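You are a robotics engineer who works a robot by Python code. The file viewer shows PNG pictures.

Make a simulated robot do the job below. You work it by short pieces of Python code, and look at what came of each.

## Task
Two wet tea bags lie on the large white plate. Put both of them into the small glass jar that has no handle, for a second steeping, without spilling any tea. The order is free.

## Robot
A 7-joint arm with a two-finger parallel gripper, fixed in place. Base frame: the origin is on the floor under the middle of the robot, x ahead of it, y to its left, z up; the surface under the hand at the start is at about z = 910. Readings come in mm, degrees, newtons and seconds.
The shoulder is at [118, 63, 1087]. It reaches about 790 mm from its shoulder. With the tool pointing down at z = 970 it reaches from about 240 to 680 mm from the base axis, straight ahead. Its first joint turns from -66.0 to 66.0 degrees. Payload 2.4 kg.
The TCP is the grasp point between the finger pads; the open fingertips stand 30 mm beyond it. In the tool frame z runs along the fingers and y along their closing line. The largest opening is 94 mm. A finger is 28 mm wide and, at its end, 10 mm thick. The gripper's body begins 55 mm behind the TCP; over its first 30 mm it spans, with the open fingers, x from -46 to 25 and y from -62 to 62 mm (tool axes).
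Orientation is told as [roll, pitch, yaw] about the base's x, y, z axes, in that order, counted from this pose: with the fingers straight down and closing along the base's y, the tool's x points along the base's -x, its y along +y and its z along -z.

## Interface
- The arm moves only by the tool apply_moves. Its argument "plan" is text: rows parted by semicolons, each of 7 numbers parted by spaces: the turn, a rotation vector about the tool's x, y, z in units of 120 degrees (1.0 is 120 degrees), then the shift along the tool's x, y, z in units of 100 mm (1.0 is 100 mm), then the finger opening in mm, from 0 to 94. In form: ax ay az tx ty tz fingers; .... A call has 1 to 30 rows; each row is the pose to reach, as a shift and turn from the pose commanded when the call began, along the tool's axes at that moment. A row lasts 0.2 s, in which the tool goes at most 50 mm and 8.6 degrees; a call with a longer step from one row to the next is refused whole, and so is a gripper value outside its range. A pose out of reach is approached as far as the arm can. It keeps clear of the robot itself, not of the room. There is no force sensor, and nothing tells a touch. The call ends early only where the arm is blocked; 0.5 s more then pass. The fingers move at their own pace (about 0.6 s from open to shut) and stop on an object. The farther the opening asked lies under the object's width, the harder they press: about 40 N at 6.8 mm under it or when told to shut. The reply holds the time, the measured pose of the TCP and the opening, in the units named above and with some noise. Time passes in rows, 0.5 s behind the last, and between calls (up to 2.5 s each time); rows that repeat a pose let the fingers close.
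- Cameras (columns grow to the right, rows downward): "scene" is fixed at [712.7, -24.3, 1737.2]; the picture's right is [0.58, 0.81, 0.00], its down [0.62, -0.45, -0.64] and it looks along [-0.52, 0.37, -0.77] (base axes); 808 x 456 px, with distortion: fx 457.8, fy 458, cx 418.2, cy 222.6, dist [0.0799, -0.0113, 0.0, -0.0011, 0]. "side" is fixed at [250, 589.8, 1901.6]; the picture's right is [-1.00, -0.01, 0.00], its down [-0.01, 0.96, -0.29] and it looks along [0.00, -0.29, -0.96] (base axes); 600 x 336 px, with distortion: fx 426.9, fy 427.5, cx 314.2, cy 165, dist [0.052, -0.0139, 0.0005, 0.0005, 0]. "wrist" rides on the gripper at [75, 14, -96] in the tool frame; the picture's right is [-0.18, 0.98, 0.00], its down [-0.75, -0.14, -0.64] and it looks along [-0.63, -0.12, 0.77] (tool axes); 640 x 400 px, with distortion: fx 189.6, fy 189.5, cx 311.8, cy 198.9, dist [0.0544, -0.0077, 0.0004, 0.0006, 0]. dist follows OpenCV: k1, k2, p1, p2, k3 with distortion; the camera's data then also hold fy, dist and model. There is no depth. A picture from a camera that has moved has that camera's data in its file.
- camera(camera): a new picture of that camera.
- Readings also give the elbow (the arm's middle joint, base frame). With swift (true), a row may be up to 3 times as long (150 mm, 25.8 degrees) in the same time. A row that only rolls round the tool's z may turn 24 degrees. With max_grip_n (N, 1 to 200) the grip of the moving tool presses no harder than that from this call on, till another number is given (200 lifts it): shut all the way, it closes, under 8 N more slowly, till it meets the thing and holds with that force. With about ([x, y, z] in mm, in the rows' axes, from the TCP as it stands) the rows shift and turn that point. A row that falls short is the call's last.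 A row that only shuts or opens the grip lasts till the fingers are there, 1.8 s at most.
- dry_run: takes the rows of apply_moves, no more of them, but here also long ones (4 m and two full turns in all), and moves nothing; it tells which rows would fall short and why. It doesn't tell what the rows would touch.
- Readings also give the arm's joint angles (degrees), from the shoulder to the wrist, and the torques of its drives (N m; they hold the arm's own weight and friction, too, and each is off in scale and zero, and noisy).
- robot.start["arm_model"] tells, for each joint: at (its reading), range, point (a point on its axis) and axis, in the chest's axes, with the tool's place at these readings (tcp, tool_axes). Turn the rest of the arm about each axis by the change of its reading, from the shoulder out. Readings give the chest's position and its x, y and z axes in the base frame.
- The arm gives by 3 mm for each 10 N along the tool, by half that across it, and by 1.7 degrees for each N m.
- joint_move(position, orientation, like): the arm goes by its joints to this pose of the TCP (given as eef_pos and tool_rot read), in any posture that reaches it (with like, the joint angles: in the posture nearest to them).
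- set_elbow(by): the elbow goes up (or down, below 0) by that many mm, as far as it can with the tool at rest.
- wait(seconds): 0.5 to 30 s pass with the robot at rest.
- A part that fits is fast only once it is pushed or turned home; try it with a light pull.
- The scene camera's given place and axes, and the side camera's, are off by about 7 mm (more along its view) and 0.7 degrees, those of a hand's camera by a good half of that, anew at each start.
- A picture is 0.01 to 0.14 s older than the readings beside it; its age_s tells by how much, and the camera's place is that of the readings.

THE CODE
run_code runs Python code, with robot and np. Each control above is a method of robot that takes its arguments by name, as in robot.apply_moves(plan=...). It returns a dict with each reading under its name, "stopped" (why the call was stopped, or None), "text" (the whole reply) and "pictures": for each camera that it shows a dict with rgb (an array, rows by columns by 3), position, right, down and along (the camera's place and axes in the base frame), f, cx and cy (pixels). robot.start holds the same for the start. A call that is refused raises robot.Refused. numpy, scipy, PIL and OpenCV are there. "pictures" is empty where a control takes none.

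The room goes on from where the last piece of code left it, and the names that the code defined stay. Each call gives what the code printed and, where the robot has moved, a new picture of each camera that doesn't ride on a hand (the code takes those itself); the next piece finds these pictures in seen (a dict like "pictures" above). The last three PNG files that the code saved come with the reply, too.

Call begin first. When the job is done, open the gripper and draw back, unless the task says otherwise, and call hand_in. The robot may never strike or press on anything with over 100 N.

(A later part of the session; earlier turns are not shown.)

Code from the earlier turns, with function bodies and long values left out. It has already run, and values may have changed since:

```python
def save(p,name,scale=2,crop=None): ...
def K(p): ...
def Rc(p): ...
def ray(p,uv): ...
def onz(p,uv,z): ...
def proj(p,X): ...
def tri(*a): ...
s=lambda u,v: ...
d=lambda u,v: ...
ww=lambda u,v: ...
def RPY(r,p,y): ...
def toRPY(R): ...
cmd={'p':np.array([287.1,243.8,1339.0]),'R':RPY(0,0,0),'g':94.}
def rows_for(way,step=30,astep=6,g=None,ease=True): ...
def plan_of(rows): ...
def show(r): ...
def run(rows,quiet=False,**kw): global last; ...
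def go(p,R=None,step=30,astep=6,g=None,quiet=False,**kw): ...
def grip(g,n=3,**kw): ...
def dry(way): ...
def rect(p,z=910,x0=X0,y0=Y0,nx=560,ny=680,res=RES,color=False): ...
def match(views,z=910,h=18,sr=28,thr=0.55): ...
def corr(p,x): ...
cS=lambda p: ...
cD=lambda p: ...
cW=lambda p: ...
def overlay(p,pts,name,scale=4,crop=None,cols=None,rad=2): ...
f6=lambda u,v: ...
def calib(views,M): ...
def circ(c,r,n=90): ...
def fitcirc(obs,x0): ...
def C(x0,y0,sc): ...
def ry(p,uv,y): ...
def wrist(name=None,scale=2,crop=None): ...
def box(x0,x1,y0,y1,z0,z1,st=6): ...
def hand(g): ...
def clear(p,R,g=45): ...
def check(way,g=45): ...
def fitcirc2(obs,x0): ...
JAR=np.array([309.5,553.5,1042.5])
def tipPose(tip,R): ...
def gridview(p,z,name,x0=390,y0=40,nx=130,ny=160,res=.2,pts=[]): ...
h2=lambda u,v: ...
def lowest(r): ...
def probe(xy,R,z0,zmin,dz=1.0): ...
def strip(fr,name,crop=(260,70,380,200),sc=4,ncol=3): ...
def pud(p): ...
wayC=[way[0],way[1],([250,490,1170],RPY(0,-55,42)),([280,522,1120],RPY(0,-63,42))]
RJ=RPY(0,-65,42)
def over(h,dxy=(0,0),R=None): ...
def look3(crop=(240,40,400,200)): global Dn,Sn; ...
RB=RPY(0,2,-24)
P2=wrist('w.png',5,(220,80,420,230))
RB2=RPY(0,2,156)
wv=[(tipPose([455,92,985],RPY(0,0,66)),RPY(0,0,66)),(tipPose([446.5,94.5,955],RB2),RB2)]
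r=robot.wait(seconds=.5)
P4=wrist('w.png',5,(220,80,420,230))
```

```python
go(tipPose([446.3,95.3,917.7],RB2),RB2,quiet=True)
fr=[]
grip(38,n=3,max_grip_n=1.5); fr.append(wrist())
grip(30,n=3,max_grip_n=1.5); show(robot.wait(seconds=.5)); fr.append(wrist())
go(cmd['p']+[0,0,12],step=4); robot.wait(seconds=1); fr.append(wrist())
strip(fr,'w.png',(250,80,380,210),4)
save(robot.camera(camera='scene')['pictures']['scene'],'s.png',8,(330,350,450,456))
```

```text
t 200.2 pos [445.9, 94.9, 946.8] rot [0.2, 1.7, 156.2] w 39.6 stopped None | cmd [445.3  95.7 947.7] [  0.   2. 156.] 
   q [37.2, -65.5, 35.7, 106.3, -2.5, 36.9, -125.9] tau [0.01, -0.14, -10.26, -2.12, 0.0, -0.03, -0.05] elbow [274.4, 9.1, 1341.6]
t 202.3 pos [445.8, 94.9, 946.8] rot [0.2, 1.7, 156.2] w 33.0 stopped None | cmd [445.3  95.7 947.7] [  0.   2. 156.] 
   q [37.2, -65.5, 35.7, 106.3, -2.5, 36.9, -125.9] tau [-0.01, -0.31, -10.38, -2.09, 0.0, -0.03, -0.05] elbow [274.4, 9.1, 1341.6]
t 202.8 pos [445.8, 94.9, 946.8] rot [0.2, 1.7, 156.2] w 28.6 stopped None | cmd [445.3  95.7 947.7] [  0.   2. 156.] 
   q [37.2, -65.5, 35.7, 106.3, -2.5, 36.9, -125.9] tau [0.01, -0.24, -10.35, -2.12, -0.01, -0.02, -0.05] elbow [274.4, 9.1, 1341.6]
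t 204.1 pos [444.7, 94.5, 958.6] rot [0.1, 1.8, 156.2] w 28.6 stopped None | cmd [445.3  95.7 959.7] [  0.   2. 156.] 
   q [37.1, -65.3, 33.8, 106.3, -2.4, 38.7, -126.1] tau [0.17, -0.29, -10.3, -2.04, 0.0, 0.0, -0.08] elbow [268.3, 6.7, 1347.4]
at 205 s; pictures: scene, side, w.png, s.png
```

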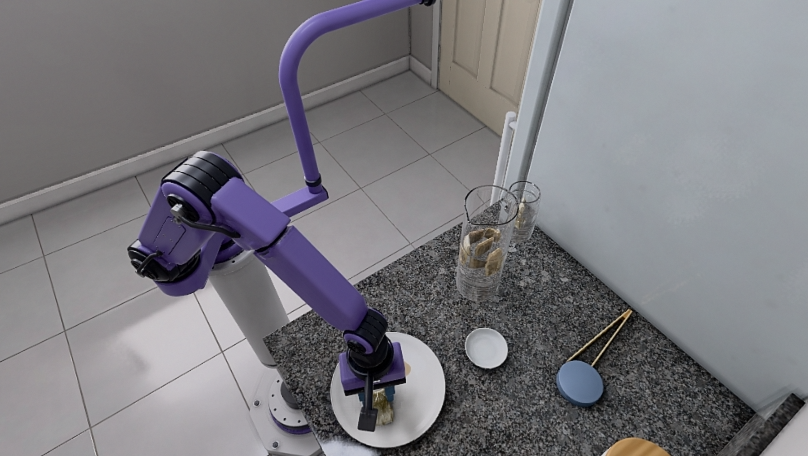

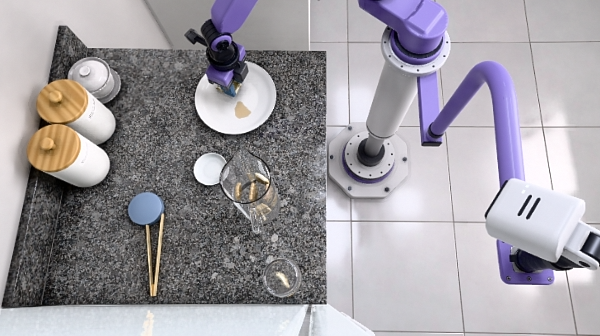

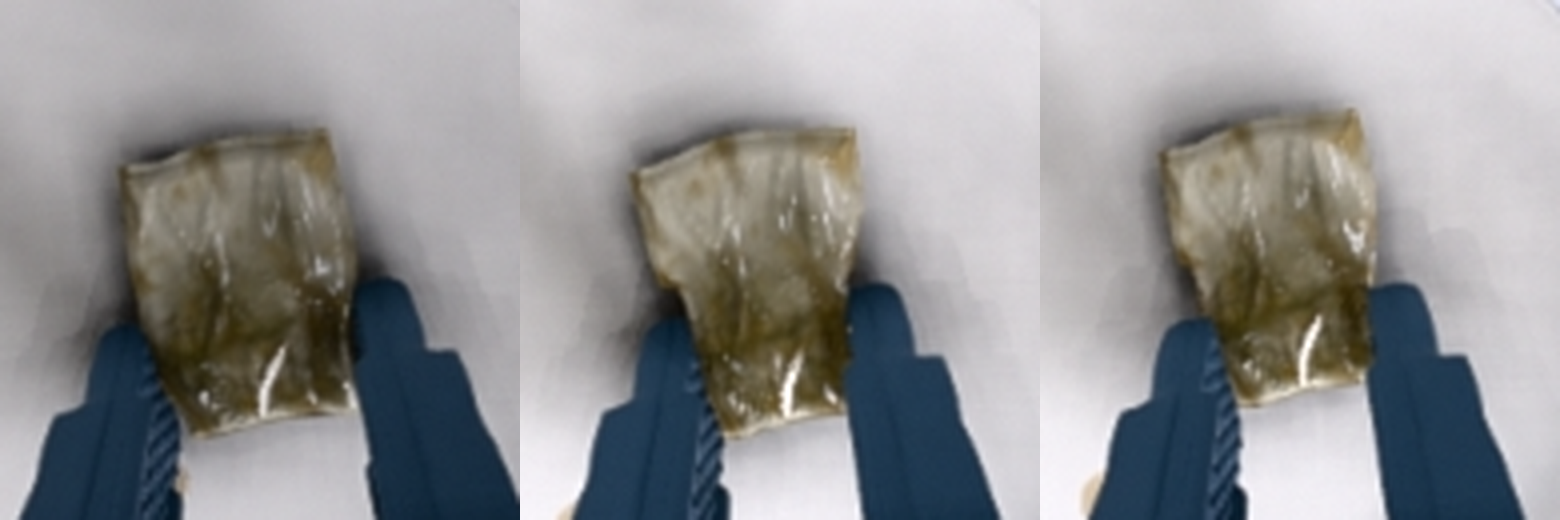

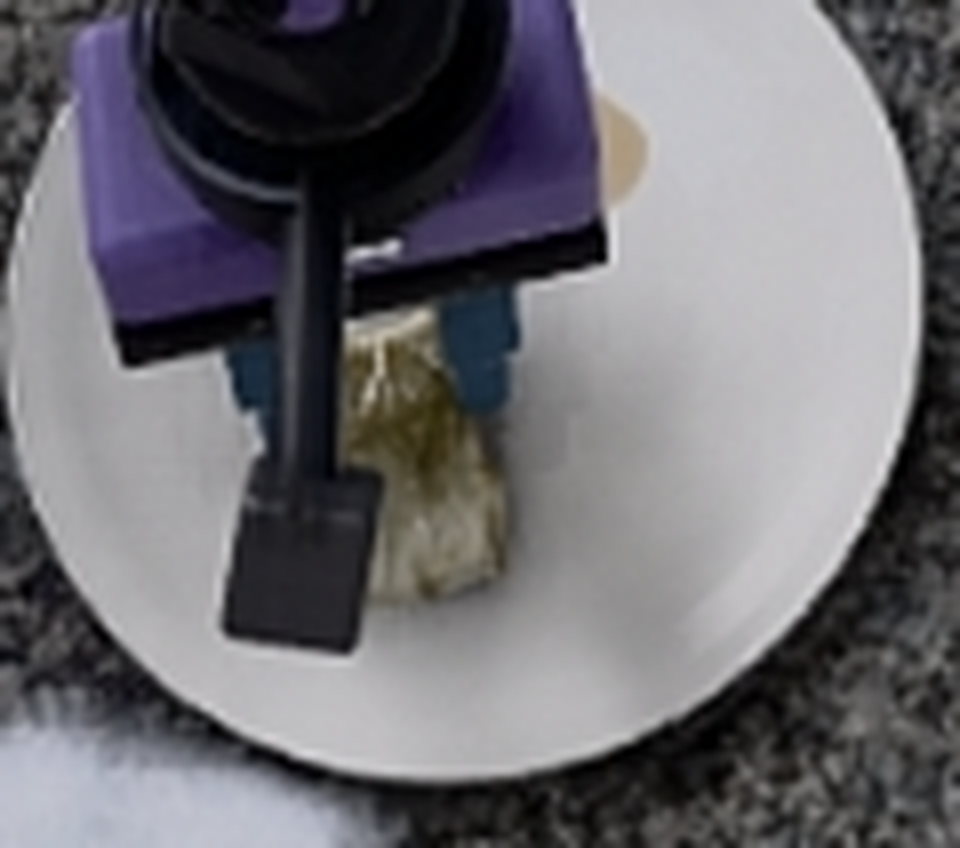

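```python
go(cmd['p']+[0,0,10],step=4); robot.wait(seconds=1); fr.append(wrist())
strip(fr[1:],'w.png',(250,80,380,210),4)
gridview(cW(fr[-1]),920,'g.png',x0=400,y0=20)
save(robot.camera(camera='scene')['pictures']['scene'],'s.png',8,(330,350,450,456))
```

```text
t 206.7 pos [444.9, 95.5, 968.7] rot [0.2, 1.8, 156.2] w 32.9 stopped None | cmd [445.3  95.7 969.7] [  0.   2. 156.] 
   q [36.8, -65.1, 32.6, 106.0, -2.3, 40.4, -126.2] tau [0.06, -0.38, -10.23, -2.25, -0.02, -0.04, -0.05] elbow [266.2, 3.0, 1350.5]
at 208 s; pictures: scene, side, w.png, g.png, s.png
```

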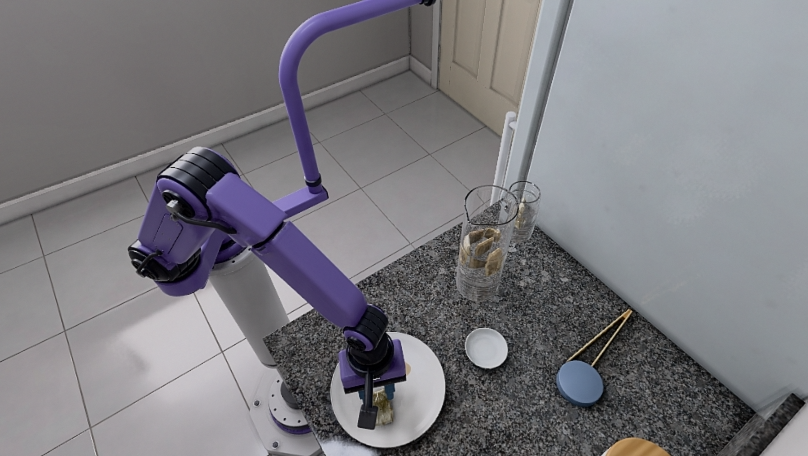

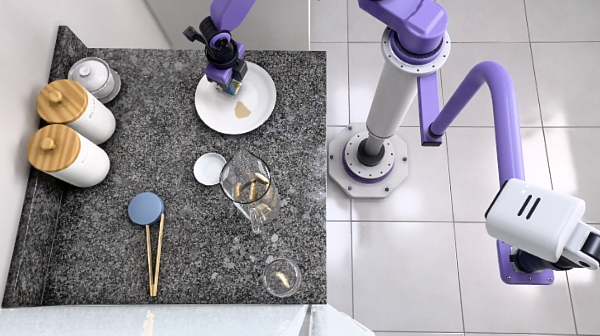

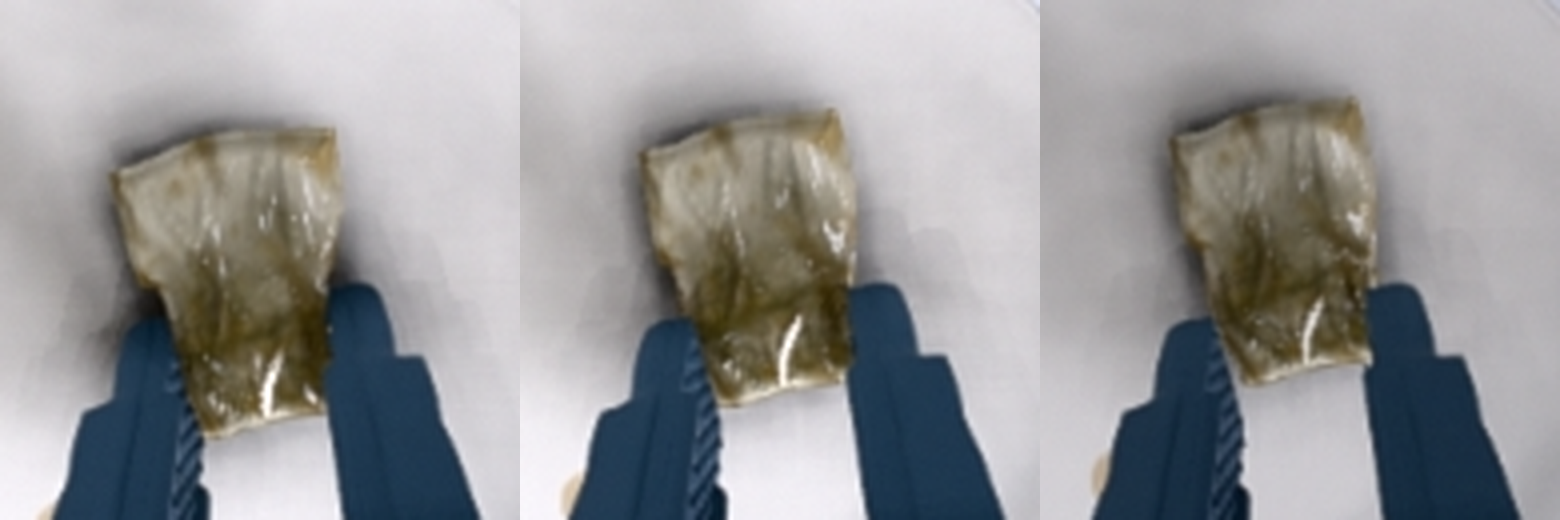

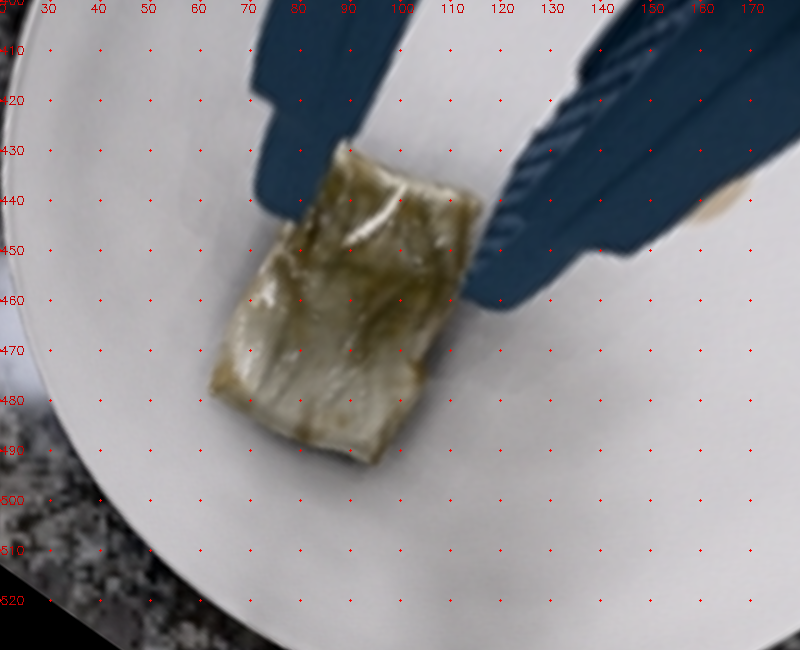

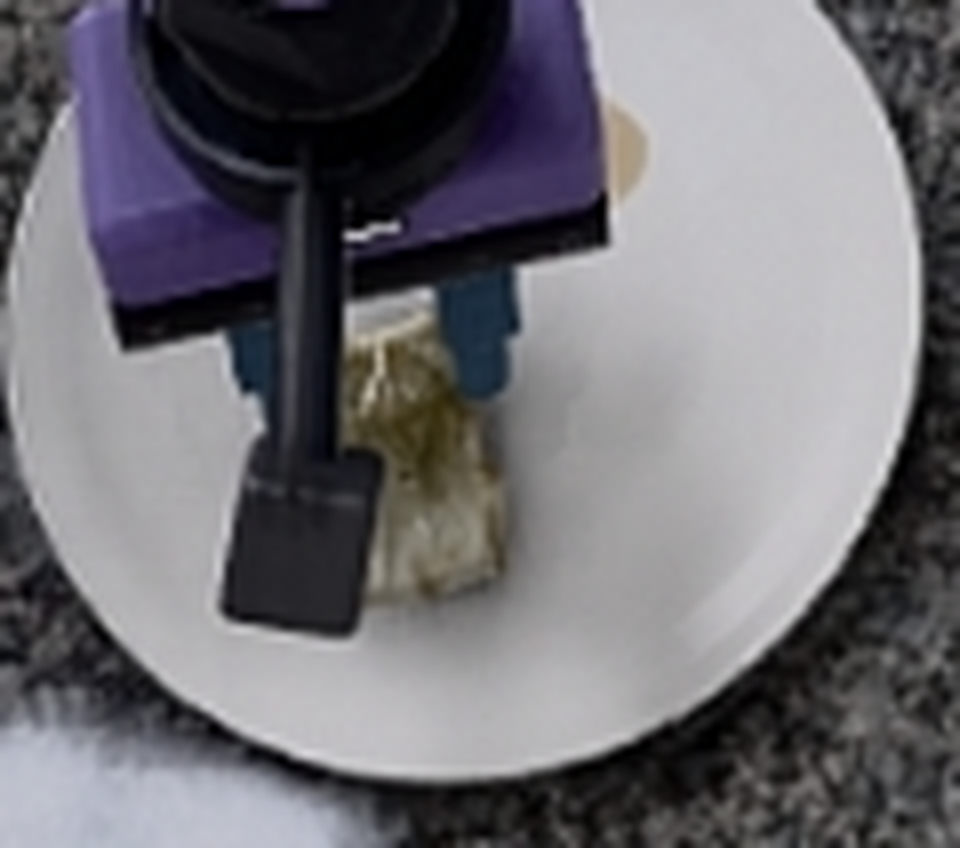

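```python
grip(46,n=3,max_grip_n=3)
go(tipPose([449,94.2,924],RB2),RB2,step=6,quiet=True)
go(tipPose([449,94.2,917.7],RB2),RB2,step=3,quiet=True); r=robot.wait(seconds=.5); show(r); print(lowest(r))
fr=[wrist()]
grip(33,n=3,max_grip_n=3)
grip(24,n=4,max_grip_n=3); show(robot.wait(seconds=1)); fr.append(wrist())
go(cmd['p']+[0,0,14],step=4); show(robot.wait(seconds=1)); fr.append(wrist())
strip(fr,'w.png',(250,80,380,210),4)
save(robot.camera(camera='scene')['pictures']['scene'],'s.png',8,(330,350,450,456))
```

```text
t 208.7 pos [444.9, 95.5, 968.7] rot [0.2, 1.8, 156.2] w 45.9 stopped None | cmd [445.3  95.7 969.7] [  0.   2. 156.] 
   q [36.8, -65.1, 32.6, 106.0, -2.3, 40.4, -126.2] tau [0.08, -0.16, -10.11, -2.39, -0.01, -0.03, -0.06] elbow [266.2, 3.0, 1350.5]
t 211.3 pos [447.0, 94.5, 947.1] rot [0.2, 1.7, 156.2] w 45.9 stopped None | cmd [448.   94.6 947.7] [  0.   2. 156.] 
   q [36.8, -64.7, 35.9, 106.0, -2.5, 37.0, -126.3] tau [0.06, -0.27, -10.51, -2.18, -0.01, -0.03, -0.06] elbow [277.3, 9.1, 1338.7]
916.6
t 213.0 pos [447.4, 95.0, 947.1] rot [0.2, 1.7, 156.2] w 31.1 stopped None | cmd [448.   94.6 947.7] [  0.   2. 156.] 
   q [36.7, -64.6, 35.9, 105.9, -2.5, 37.1, -126.3] tau [-0.05, -0.22, -10.34, -2.18, -0.01, -0.03, -0.05] elbow [277.3, 9.1, 1338.7]
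t 215.6 pos [447.4, 95.0, 947.1] rot [0.2, 1.7, 156.2] w 22.9 stopped None | cmd [448.   94.6 947.7] [  0.   2. 156.] 
   q [36.7, -64.6, 35.9, 105.9, -2.5, 37.1, -126.3] tau [-0.07, -0.2, -10.32, -2.12, -0.02, -0.03, -0.05] elbow [277.3, 9.1, 1338.7]
t 216.6 pos [447.4, 95.0, 947.1] rot [0.2, 1.7, 156.2] w 25.6 stopped None | cmd [448.   94.6 947.7] [  0.   2. 156.] 
   q [36.7, -64.6, 35.9, 105.9, -2.5, 37.1, -126.3] tau [0.04, -0.25, -10.37, -2.19, 0.0, -0.03, -0.05] elbow [277.3, 9.1, 1338.7]
t 218.3 pos [447.7, 95.3, 961.8] rot [0.1, 1.8, 156.2] w 23.9 stopped None | cmd [448.   94.6 961.7] [  0.   2. 156.] 
   q [36.5, -64.4, 33.8, 105.8, -2.3, 39.3, -126.5] tau [0.16, -0.29, -10.05, -2.03, -0.02, -0.1, -0.05] elbow [270.6, 4.5, 1348.9]
t 219.3 pos [447.6, 95.2, 961.7] rot [0.2, 1.7, 156.2] w 23.9 stopped None | cmd [448.   94.6 961.7] [  0.   2. 156.] 
   q [36.5, -64.4, 33.8, 105.8, -2.3, 39.3, -126.5] tau [-0.03, -0.26, -10.34, -2.24, -0.04, -0.03, -0.05] elbow [270.6, 4.5, 1348.9]
at 220 s; pictures: scene, side, w.png, s.png
```

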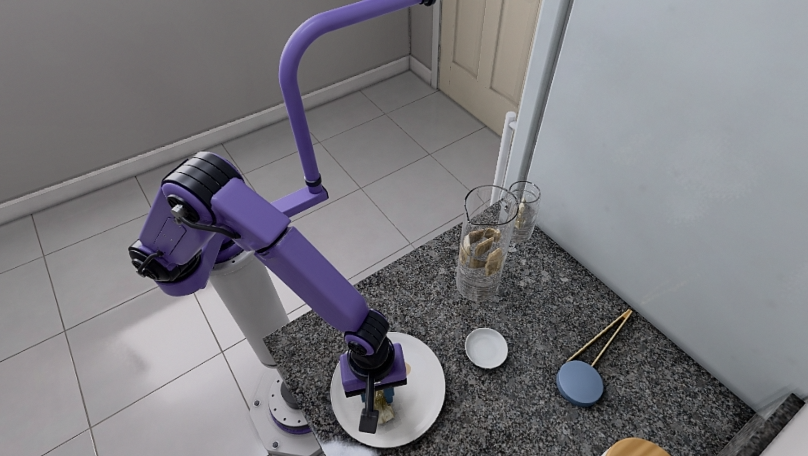

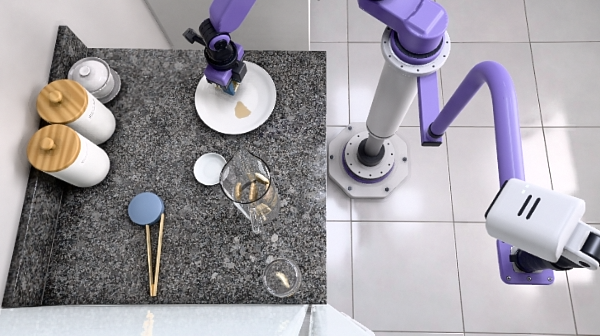

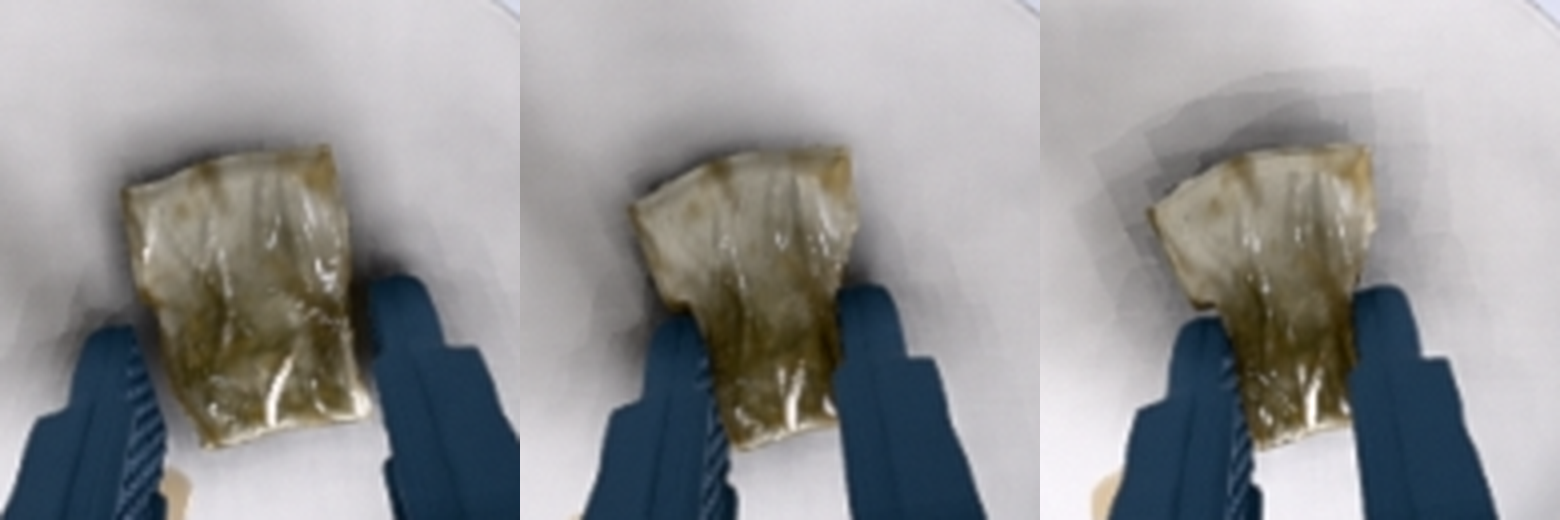

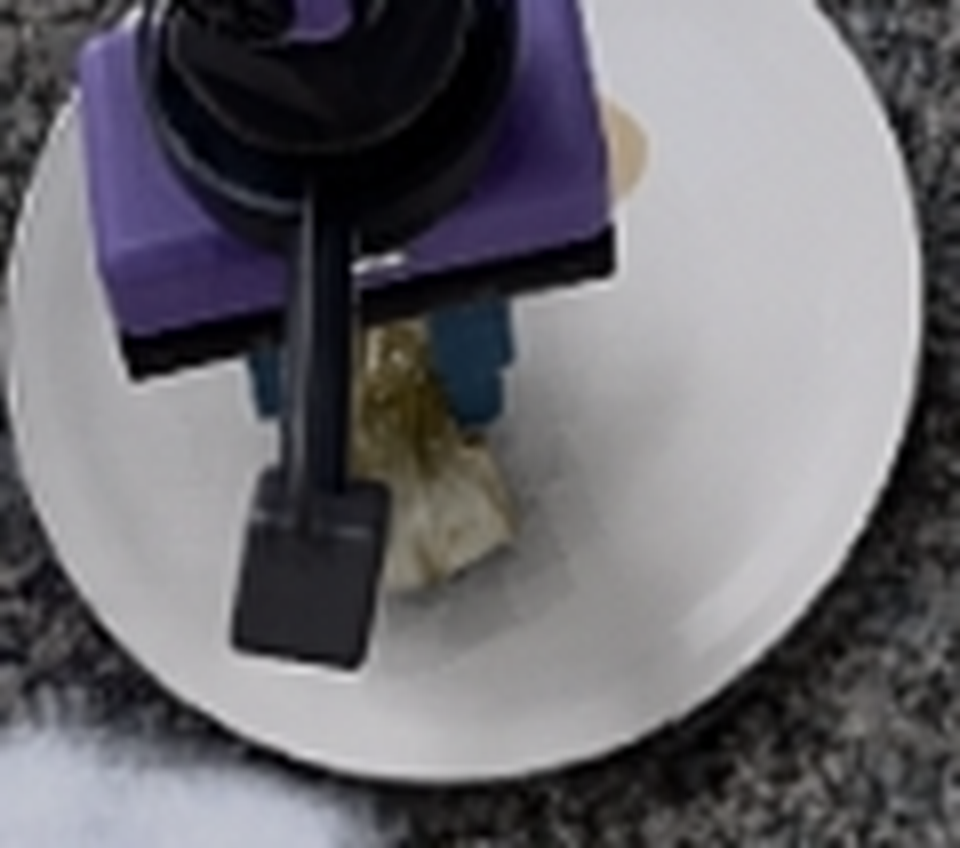

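```python
fr=[fr[-1]]
go(cmd['p']+[-14,8,14],step=5)
for i in range(5):
    r=robot.wait(seconds=4); print(r['width'],end=' '); fr.append(wrist())
strip(fr,'w.png',(250,60,380,210),4)
save(robot.camera(camera='scene')['pictures']['scene'],'s.png',8,(330,350,450,456))
```

```text
t 223.8 pos [434.5, 102.3, 976.4] rot [0.2, 1.8, 156.2] w 23.9 stopped None | cmd [434.  102.6 975.7] [  0.   2. 156.] 
   q [36.0, -65.9, 30.5, 107.9, -2.4, 40.6, -124.6] tau [-0.05, -0.23, -9.82, -2.28, 0.0, -0.05, -0.05] elbow [258.2, 3.9, 1359.2]
23.9 23.9 23.9 23.9 23.9
at 244 s; pictures: scene, side, w.png, s.png
```

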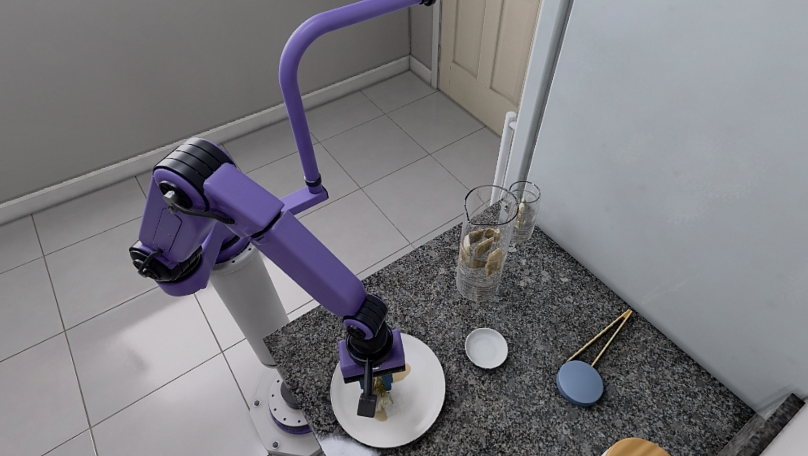

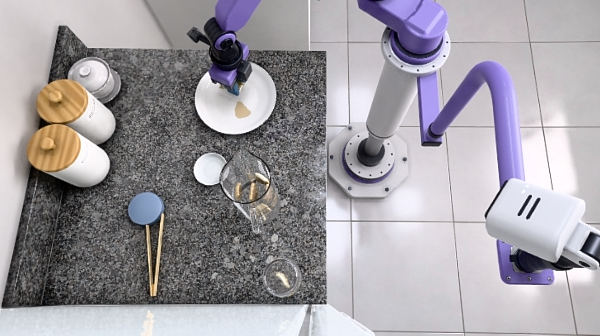

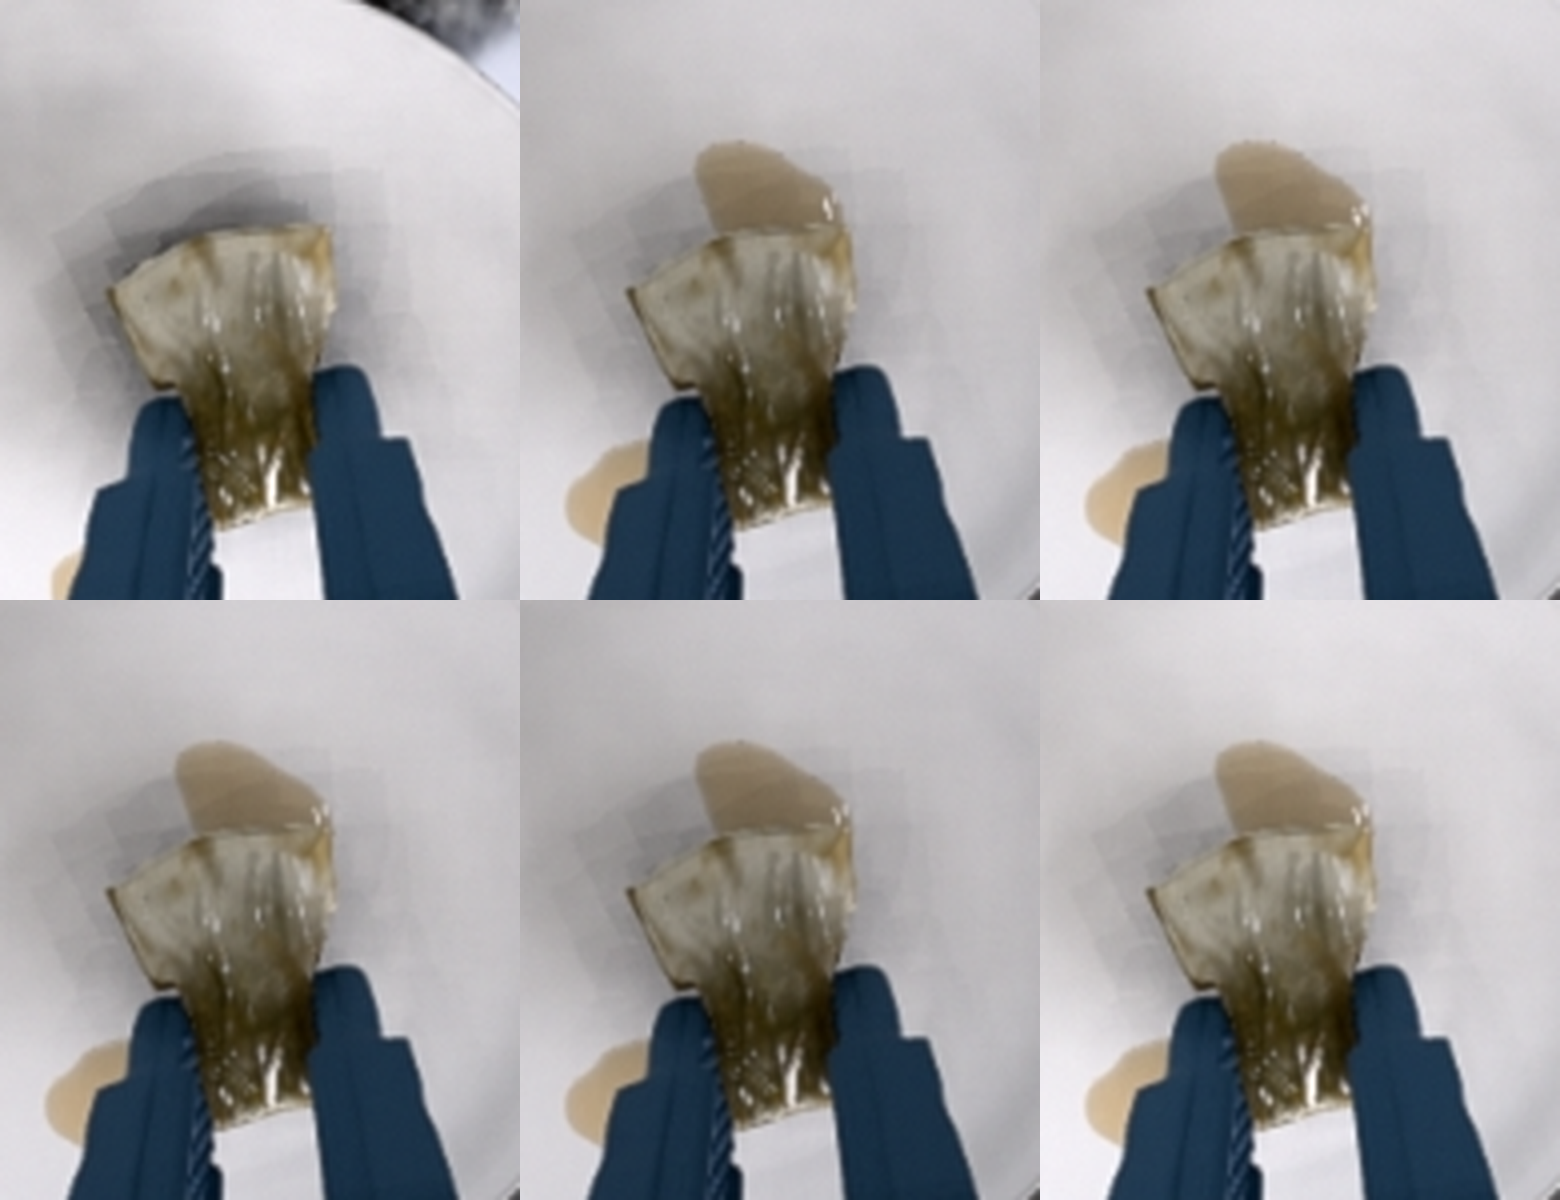

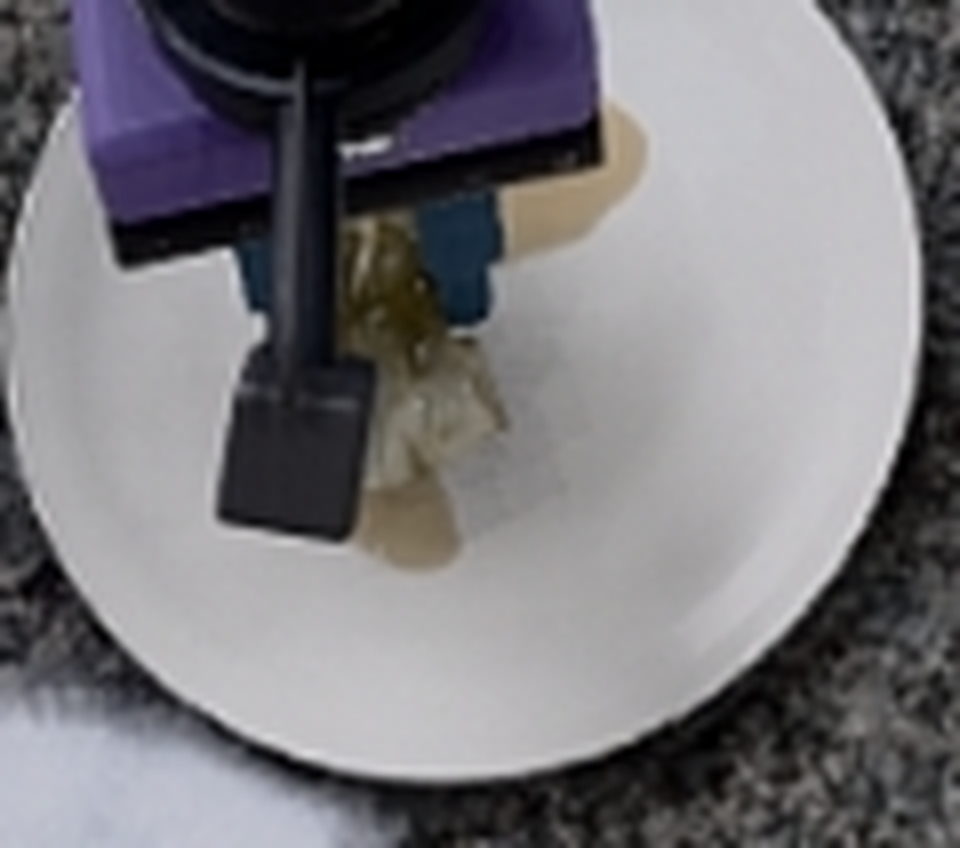

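```python
R_=RPY(0,0,93); go(tipPose([440,115,955],R_),R_,astep=5,quiet=True)
R_=RPY(0,0,30); go(tipPose([455,125,955],R_),R_,astep=5)
fr=[wrist()]
p0=cmd['p'].copy()
run([(p0+[0,0,dz],cmd['R'],cmd['g']) for dz in (10,25,10,0,10,25,10,0,0)]); fr.append(wrist())
R20=RPY(0,-20,30); RT=RPY(0,-45,30)
wT=[(tipPose([465,130,985],R20),R20),(tipPose([472,130,1000],RT),RT)]
check(wT,24); r=dry(wT+wT[:1]+wayC)
if 'every row' in r['text']:
    go(*wT[0],step=12,astep=4); go(*wT[1],step=12,astep=3)
    show(robot.wait(seconds=10)); fr.append(wrist())
strip(fr,'w.png',(250,40,380,210),4)
save(robot.camera(camera='scene')['pictures']['scene'],'s.png',7,(325,325,455,456))
save(robot.camera(camera='side')['pictures']['side'],'d.png',8,(185,50,290,140))
```

```text
t 251.8 pos [454.5, 124.6, 984.6] rot [-0.1, 0.0, 29.9] w 23.9 stopped None | cmd [455. 125. 985.] [ 0.  0. 30.] 
   q [28.4, -57.7, 32.0, 102.7, -0.2, 45.3, -0.6] tau [-0.18, -0.05, -10.63, -2.19, 0.05, -0.08, 0.0] elbow [273.6, 23.1, 1355.2]
t 253.7 pos [454.0, 124.9, 984.9] rot [0.0, 0.2, 30.1] w 23.9 stopped None | cmd [455. 125. 985.] [ 0.  0. 30.] 
   q [27.6, -56.8, 31.7, 103.2, -0.2, 45.1, -0.7] tau [0.25, -0.47, -10.24, -2.19, 0.04, -0.06, -0.12] elbow [271.7, 23.9, 1354.7]
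{'pit': (152, 'body', [455.0, 125.0, 987.0]), 'fridge': (399, 'body', [455.0, 125.0, 987.0]), 'jar': (344, 'body', [455.0, 125.0, 987.0]), 'table': (46, 'fing', [455.0, 125.0, 987.0])}
every row is in reach
t 255.4 pos [455.1, 124.1, 1014.3] rot [0.0, -20.0, 30.1] w 23.9 stopped None | cmd [ 456.1  124.9 1013.2] [  0. -20.  30.] 
   q [33.7, -63.8, 21.2, 117.0, -0.1, 21.7, 0.1] tau [0.16, -0.09, -9.29, -2.75, 0.12, -0.3, -0.11] elbow [227.5, -6.8, 1384.3]
t 258.2 pos [451.5, 120.4, 1021.3] rot [0.1, -44.9, 30.0] w 23.9 stopped None | cmd [ 453.6  119.4 1021.2] [  0. -45.  30.] 
   q [32.5, -61.6, 16.6, 137.5, -2.0, -19.0, 1.3] tau [0.24, -0.7, -7.33, -2.25, -0.06, -0.86, 0.01] elbow [209.2, -20.1, 1391.2]
t 268.2 pos [451.6, 120.5, 1021.3] rot [0.1, -44.9, 30.0] w 23.9 stopped None | cmd [ 453.6  119.4 1021.2] [  0. -45.  30.] 
   q [32.5, -61.6, 16.6, 137.5, -2.0, -18.9, 1.3] tau [0.0, -0.27, -7.64, -2.15, 0.04, -0.81, -0.05] elbow [209.2, -20.1, 1391.2]
at 268 s; pictures: scene, side, w.png, s.png, d.png
```

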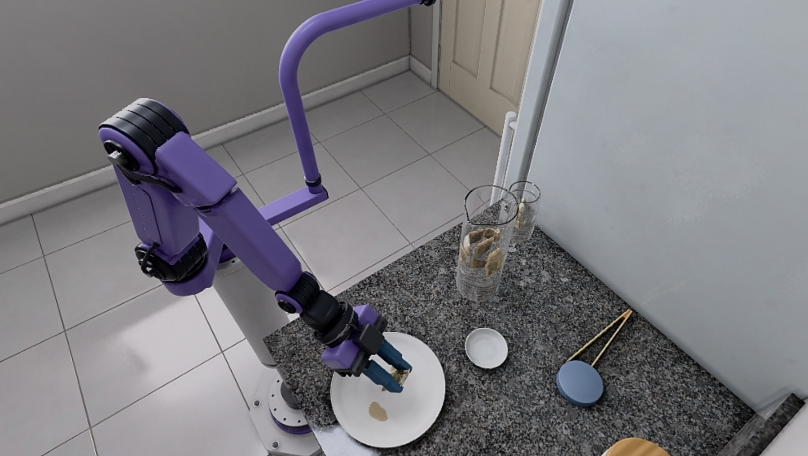

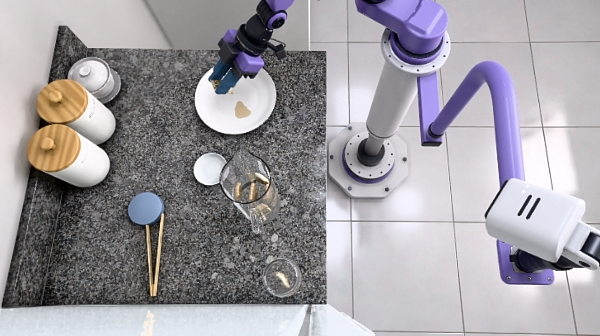

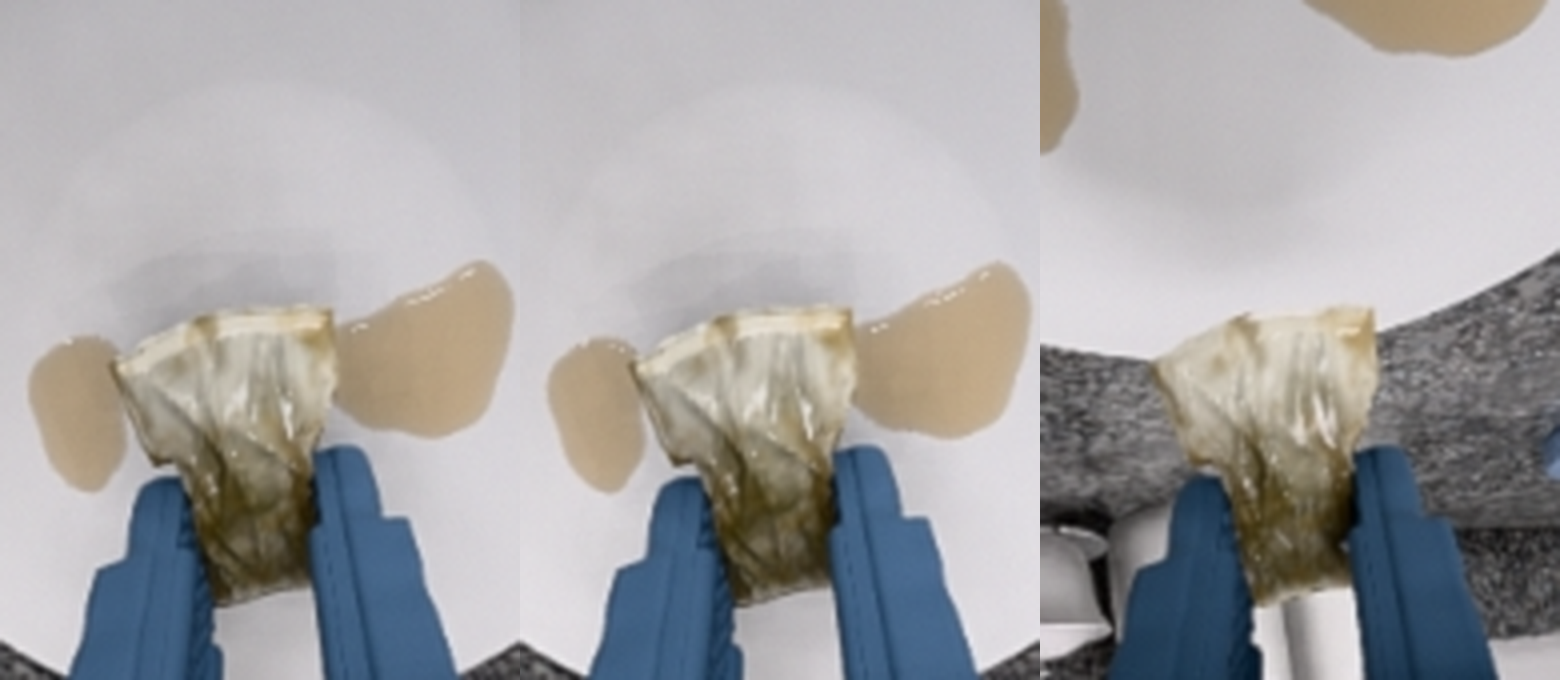

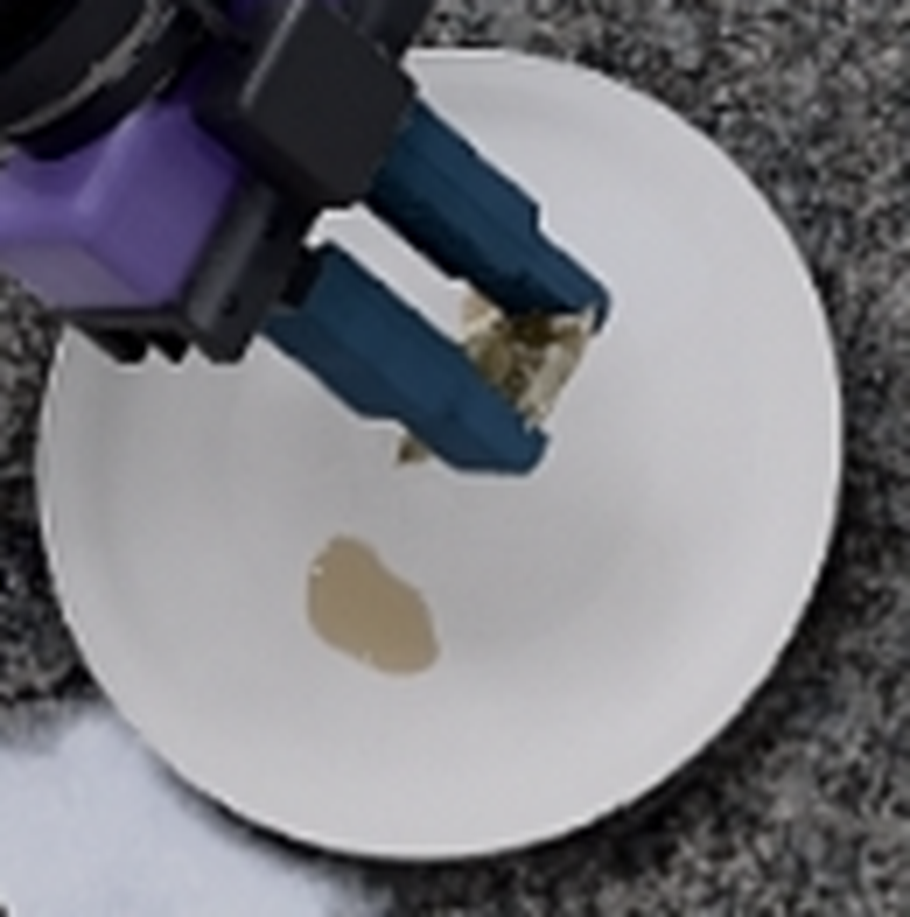

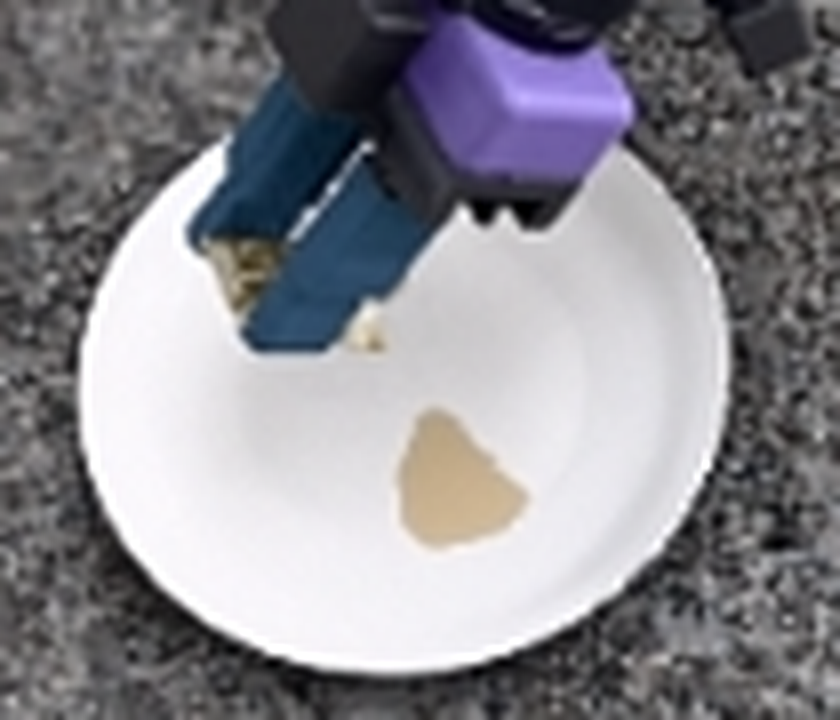

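```python
p=fr[-1]; Sn=cS(seen['scene']); Dn=cD(seen['side']); f4=C(250,40,4)
X,e=tri((Sn,C(325,325,7)(400,462)),(cW(p),f4(1152-1040,365))); c1=p['tR'].T@(X-p['tp']); print(e,'tool',c1.round(1))
X,e=tri((Dn,C(185,50,8)(382,350)),(cW(p),f4(1372-1040,308))); c2=p['tR'].T@(X-p['tp']); print(e,'tool',c2.round(1))
go(*wT[0],step=12,astep=3,quiet=True)
r=dry(wayC+[(over(45),RJ),(over(4),RJ)])
if 'every row' in r['text']:
    go(*wayC[0],step=20,astep=4,quiet=True); go(*wayC[1],step=20,astep=4,quiet=True); go(*wayC[2],step=15,astep=4,quiet=True)
    go(over(45,(0,1)),RJ,step=12,astep=3); show(robot.wait(seconds=1))
    for c in (c1,c2): print((cmd['p']+RJ@c-JAR).round(1))
    B4=look3((230,0,400,200))
```

```text
[0.7, 0.7] tool [ 36.7 -21.   31.2]
[0.2, 0.2] tool [38.1 19.3 32.9]
every row is in reach
t 283.2 pos [295.2, 542.7, 1111.1] rot [0.0, -64.8, 41.8] w 23.9 stopped None | cmd [ 295.4  543.1 1112.5] [ -0. -65.  42.] 
   q [7.2, -93.5, 39.4, 85.5, -91.9, 39.3, 115.1] tau [-0.23, -0.08, -12.74, -3.48, -0.54, 0.45, -0.12] elbow [146.0, 187.6, 1328.4]
t 284.2 pos [295.1, 542.6, 1111.2] rot [0.0, -64.8, 41.8] w 23.9 stopped None | cmd [ 295.4  543.1 1112.5] [ -0. -65.  42.] 
   q [7.2, -93.5, 39.4, 85.5, -91.9, 39.3, 115.1] tau [0.07, -0.27, -12.66, -3.29, -0.62, 0.45, -0.03] elbow [146.0, 187.6, 1328.4]
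[  9.4 -17.4  23.5]
[-16.9  13.2  21.6]
at 284 s; pictures: scene, side, w.png, d.png, s.png
```

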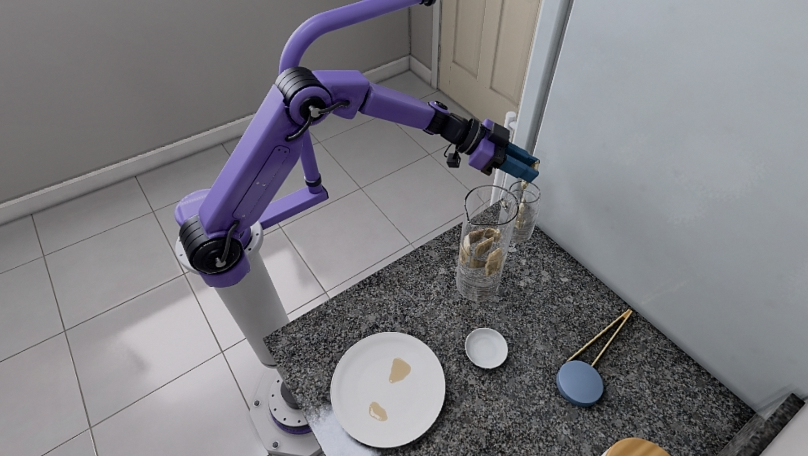

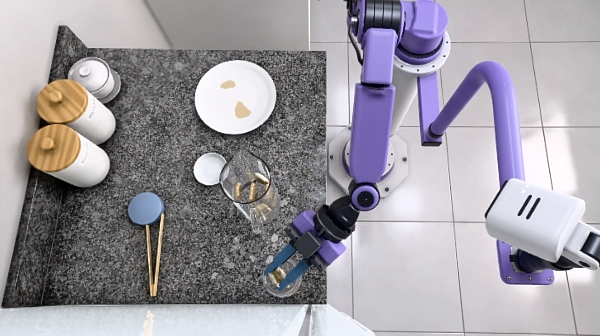

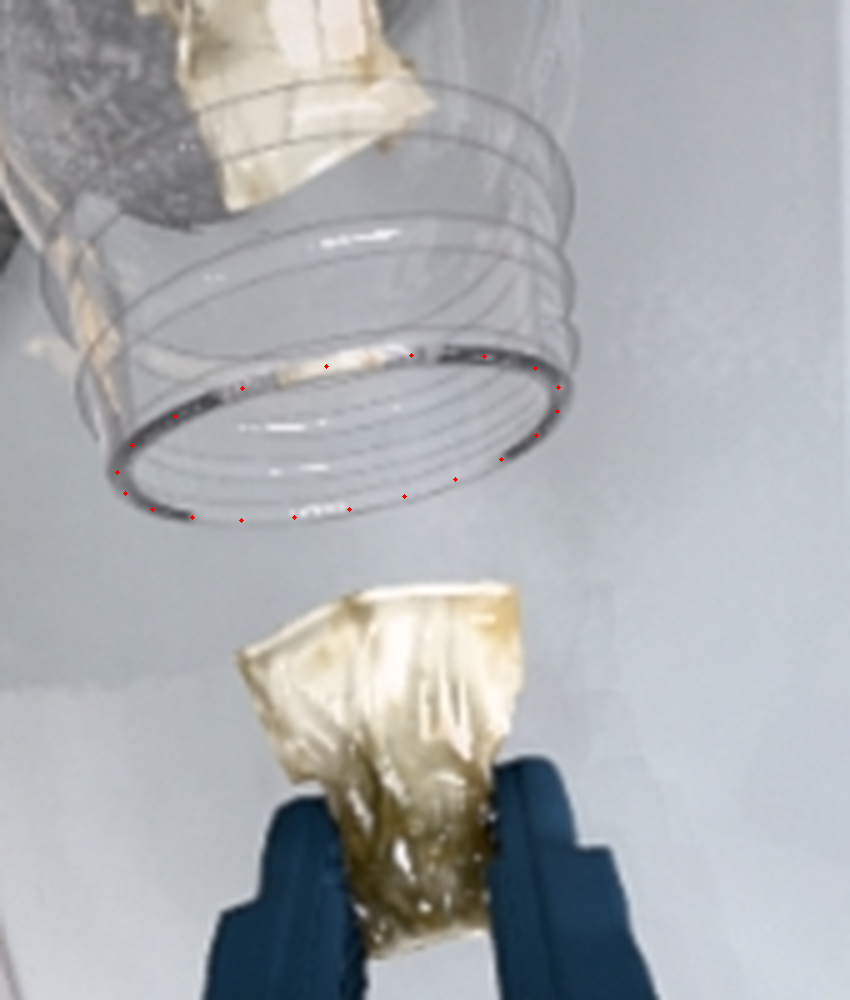

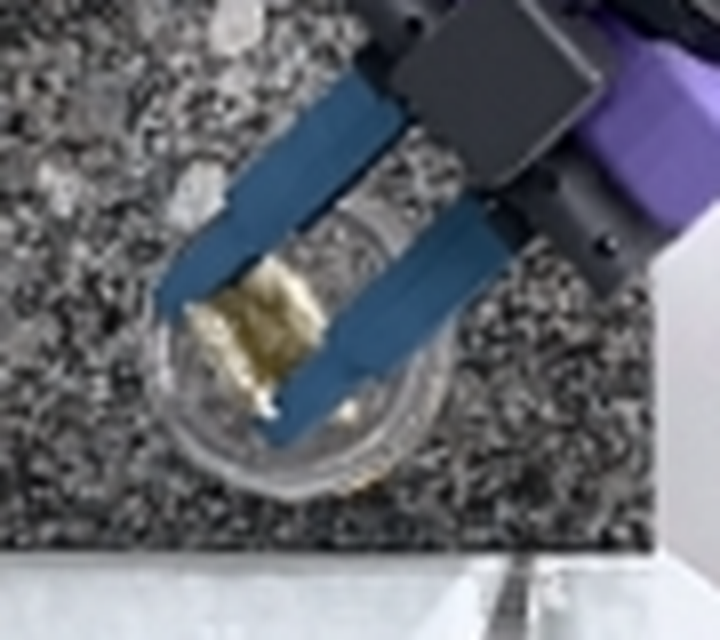

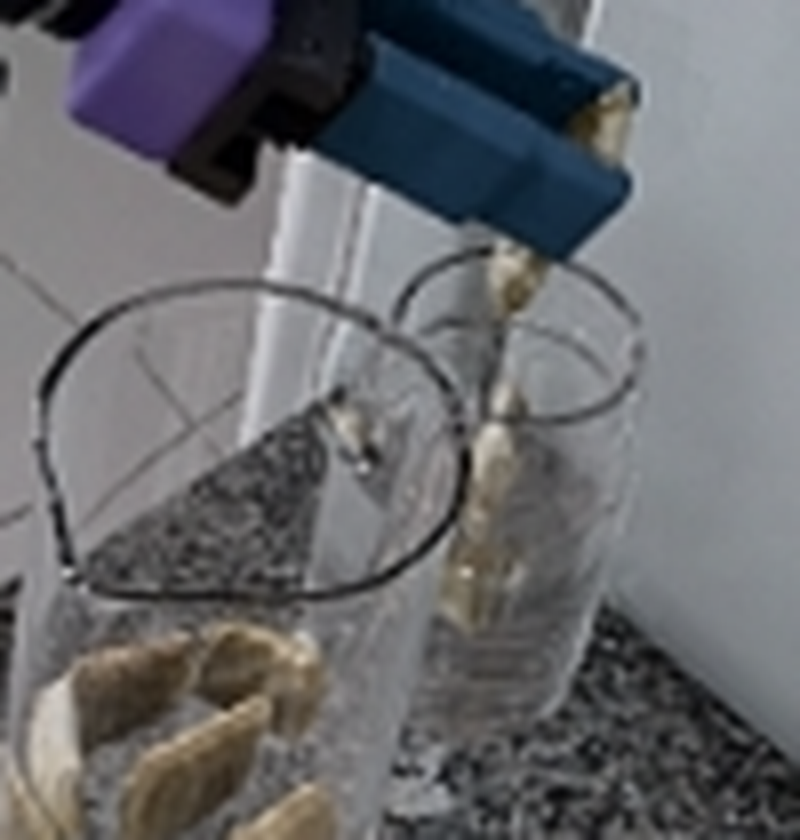

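```python
u=np.array([np.cos(np.radians(42)),np.sin(np.radians(42)),0]); v=np.array([-u[1],u[0],0])
def loc(X): dd=np.array(X)-JAR; return np.round([dd@u,dd@v,dd[2]],1)
w5=C(230,0,5); s8b=C(460,150,8); d8=C(245,235,8)
X,e=tri((cW(B4),w5(233,208)),(Sn,s8b(497,430))); print(loc(X),e)
X,e=tri((cW(B4),w5(433,103)),(Sn,s8b(512,385))); print(loc(X),e)
print(loc(onz(Dn,d8(250,305),1012)),loc(onz(Dn,d8(300,345),1012)),loc(onz(Dn,d8(345,410),1012)))
for sh in (6,9): 
    p_=over(5,(u[0]*sh,1+u[1]*sh)); print(sh,[loc(p_+RJ@c) for c in(c1,c2,[-12,-12,27],[-12,12,27])],clear(p_,RJ,38))
```

```text
[ -0.5  -8.7 -30.2] [0.7, 0.7]
[  3.5  18.  -38.4] [1.8, 1.8]
[  2.  -13.4 -30.5] [ -1.    2.2 -30.5] [  0.7  21.3 -30.5]
6 [array([  1.3, -19.3, -16.5]), array([  2.2,  21.1, -18.4]), array([ 18.1, -10.3,  29.5]), array([18.1, 13.7, 29.5])] {'pit': (22, 'body'), 'fridge': (13, 'fing'), 'jar': (5, 'fing'), 'table': (97, 'cam')}
9 [array([  4.3, -19.3, -16.5]), array([  5.2,  21.1, -18.4]), array([ 21.1, -10.3,  29.5]), array([21.1, 13.7, 29.5])] {'pit': (21, 'body'), 'fridge': (11, 'fing'), 'jar': (5, 'fing'), 'table': (97, 'cam')}
at 284 s; pictures: none, as the robot has not moved
```

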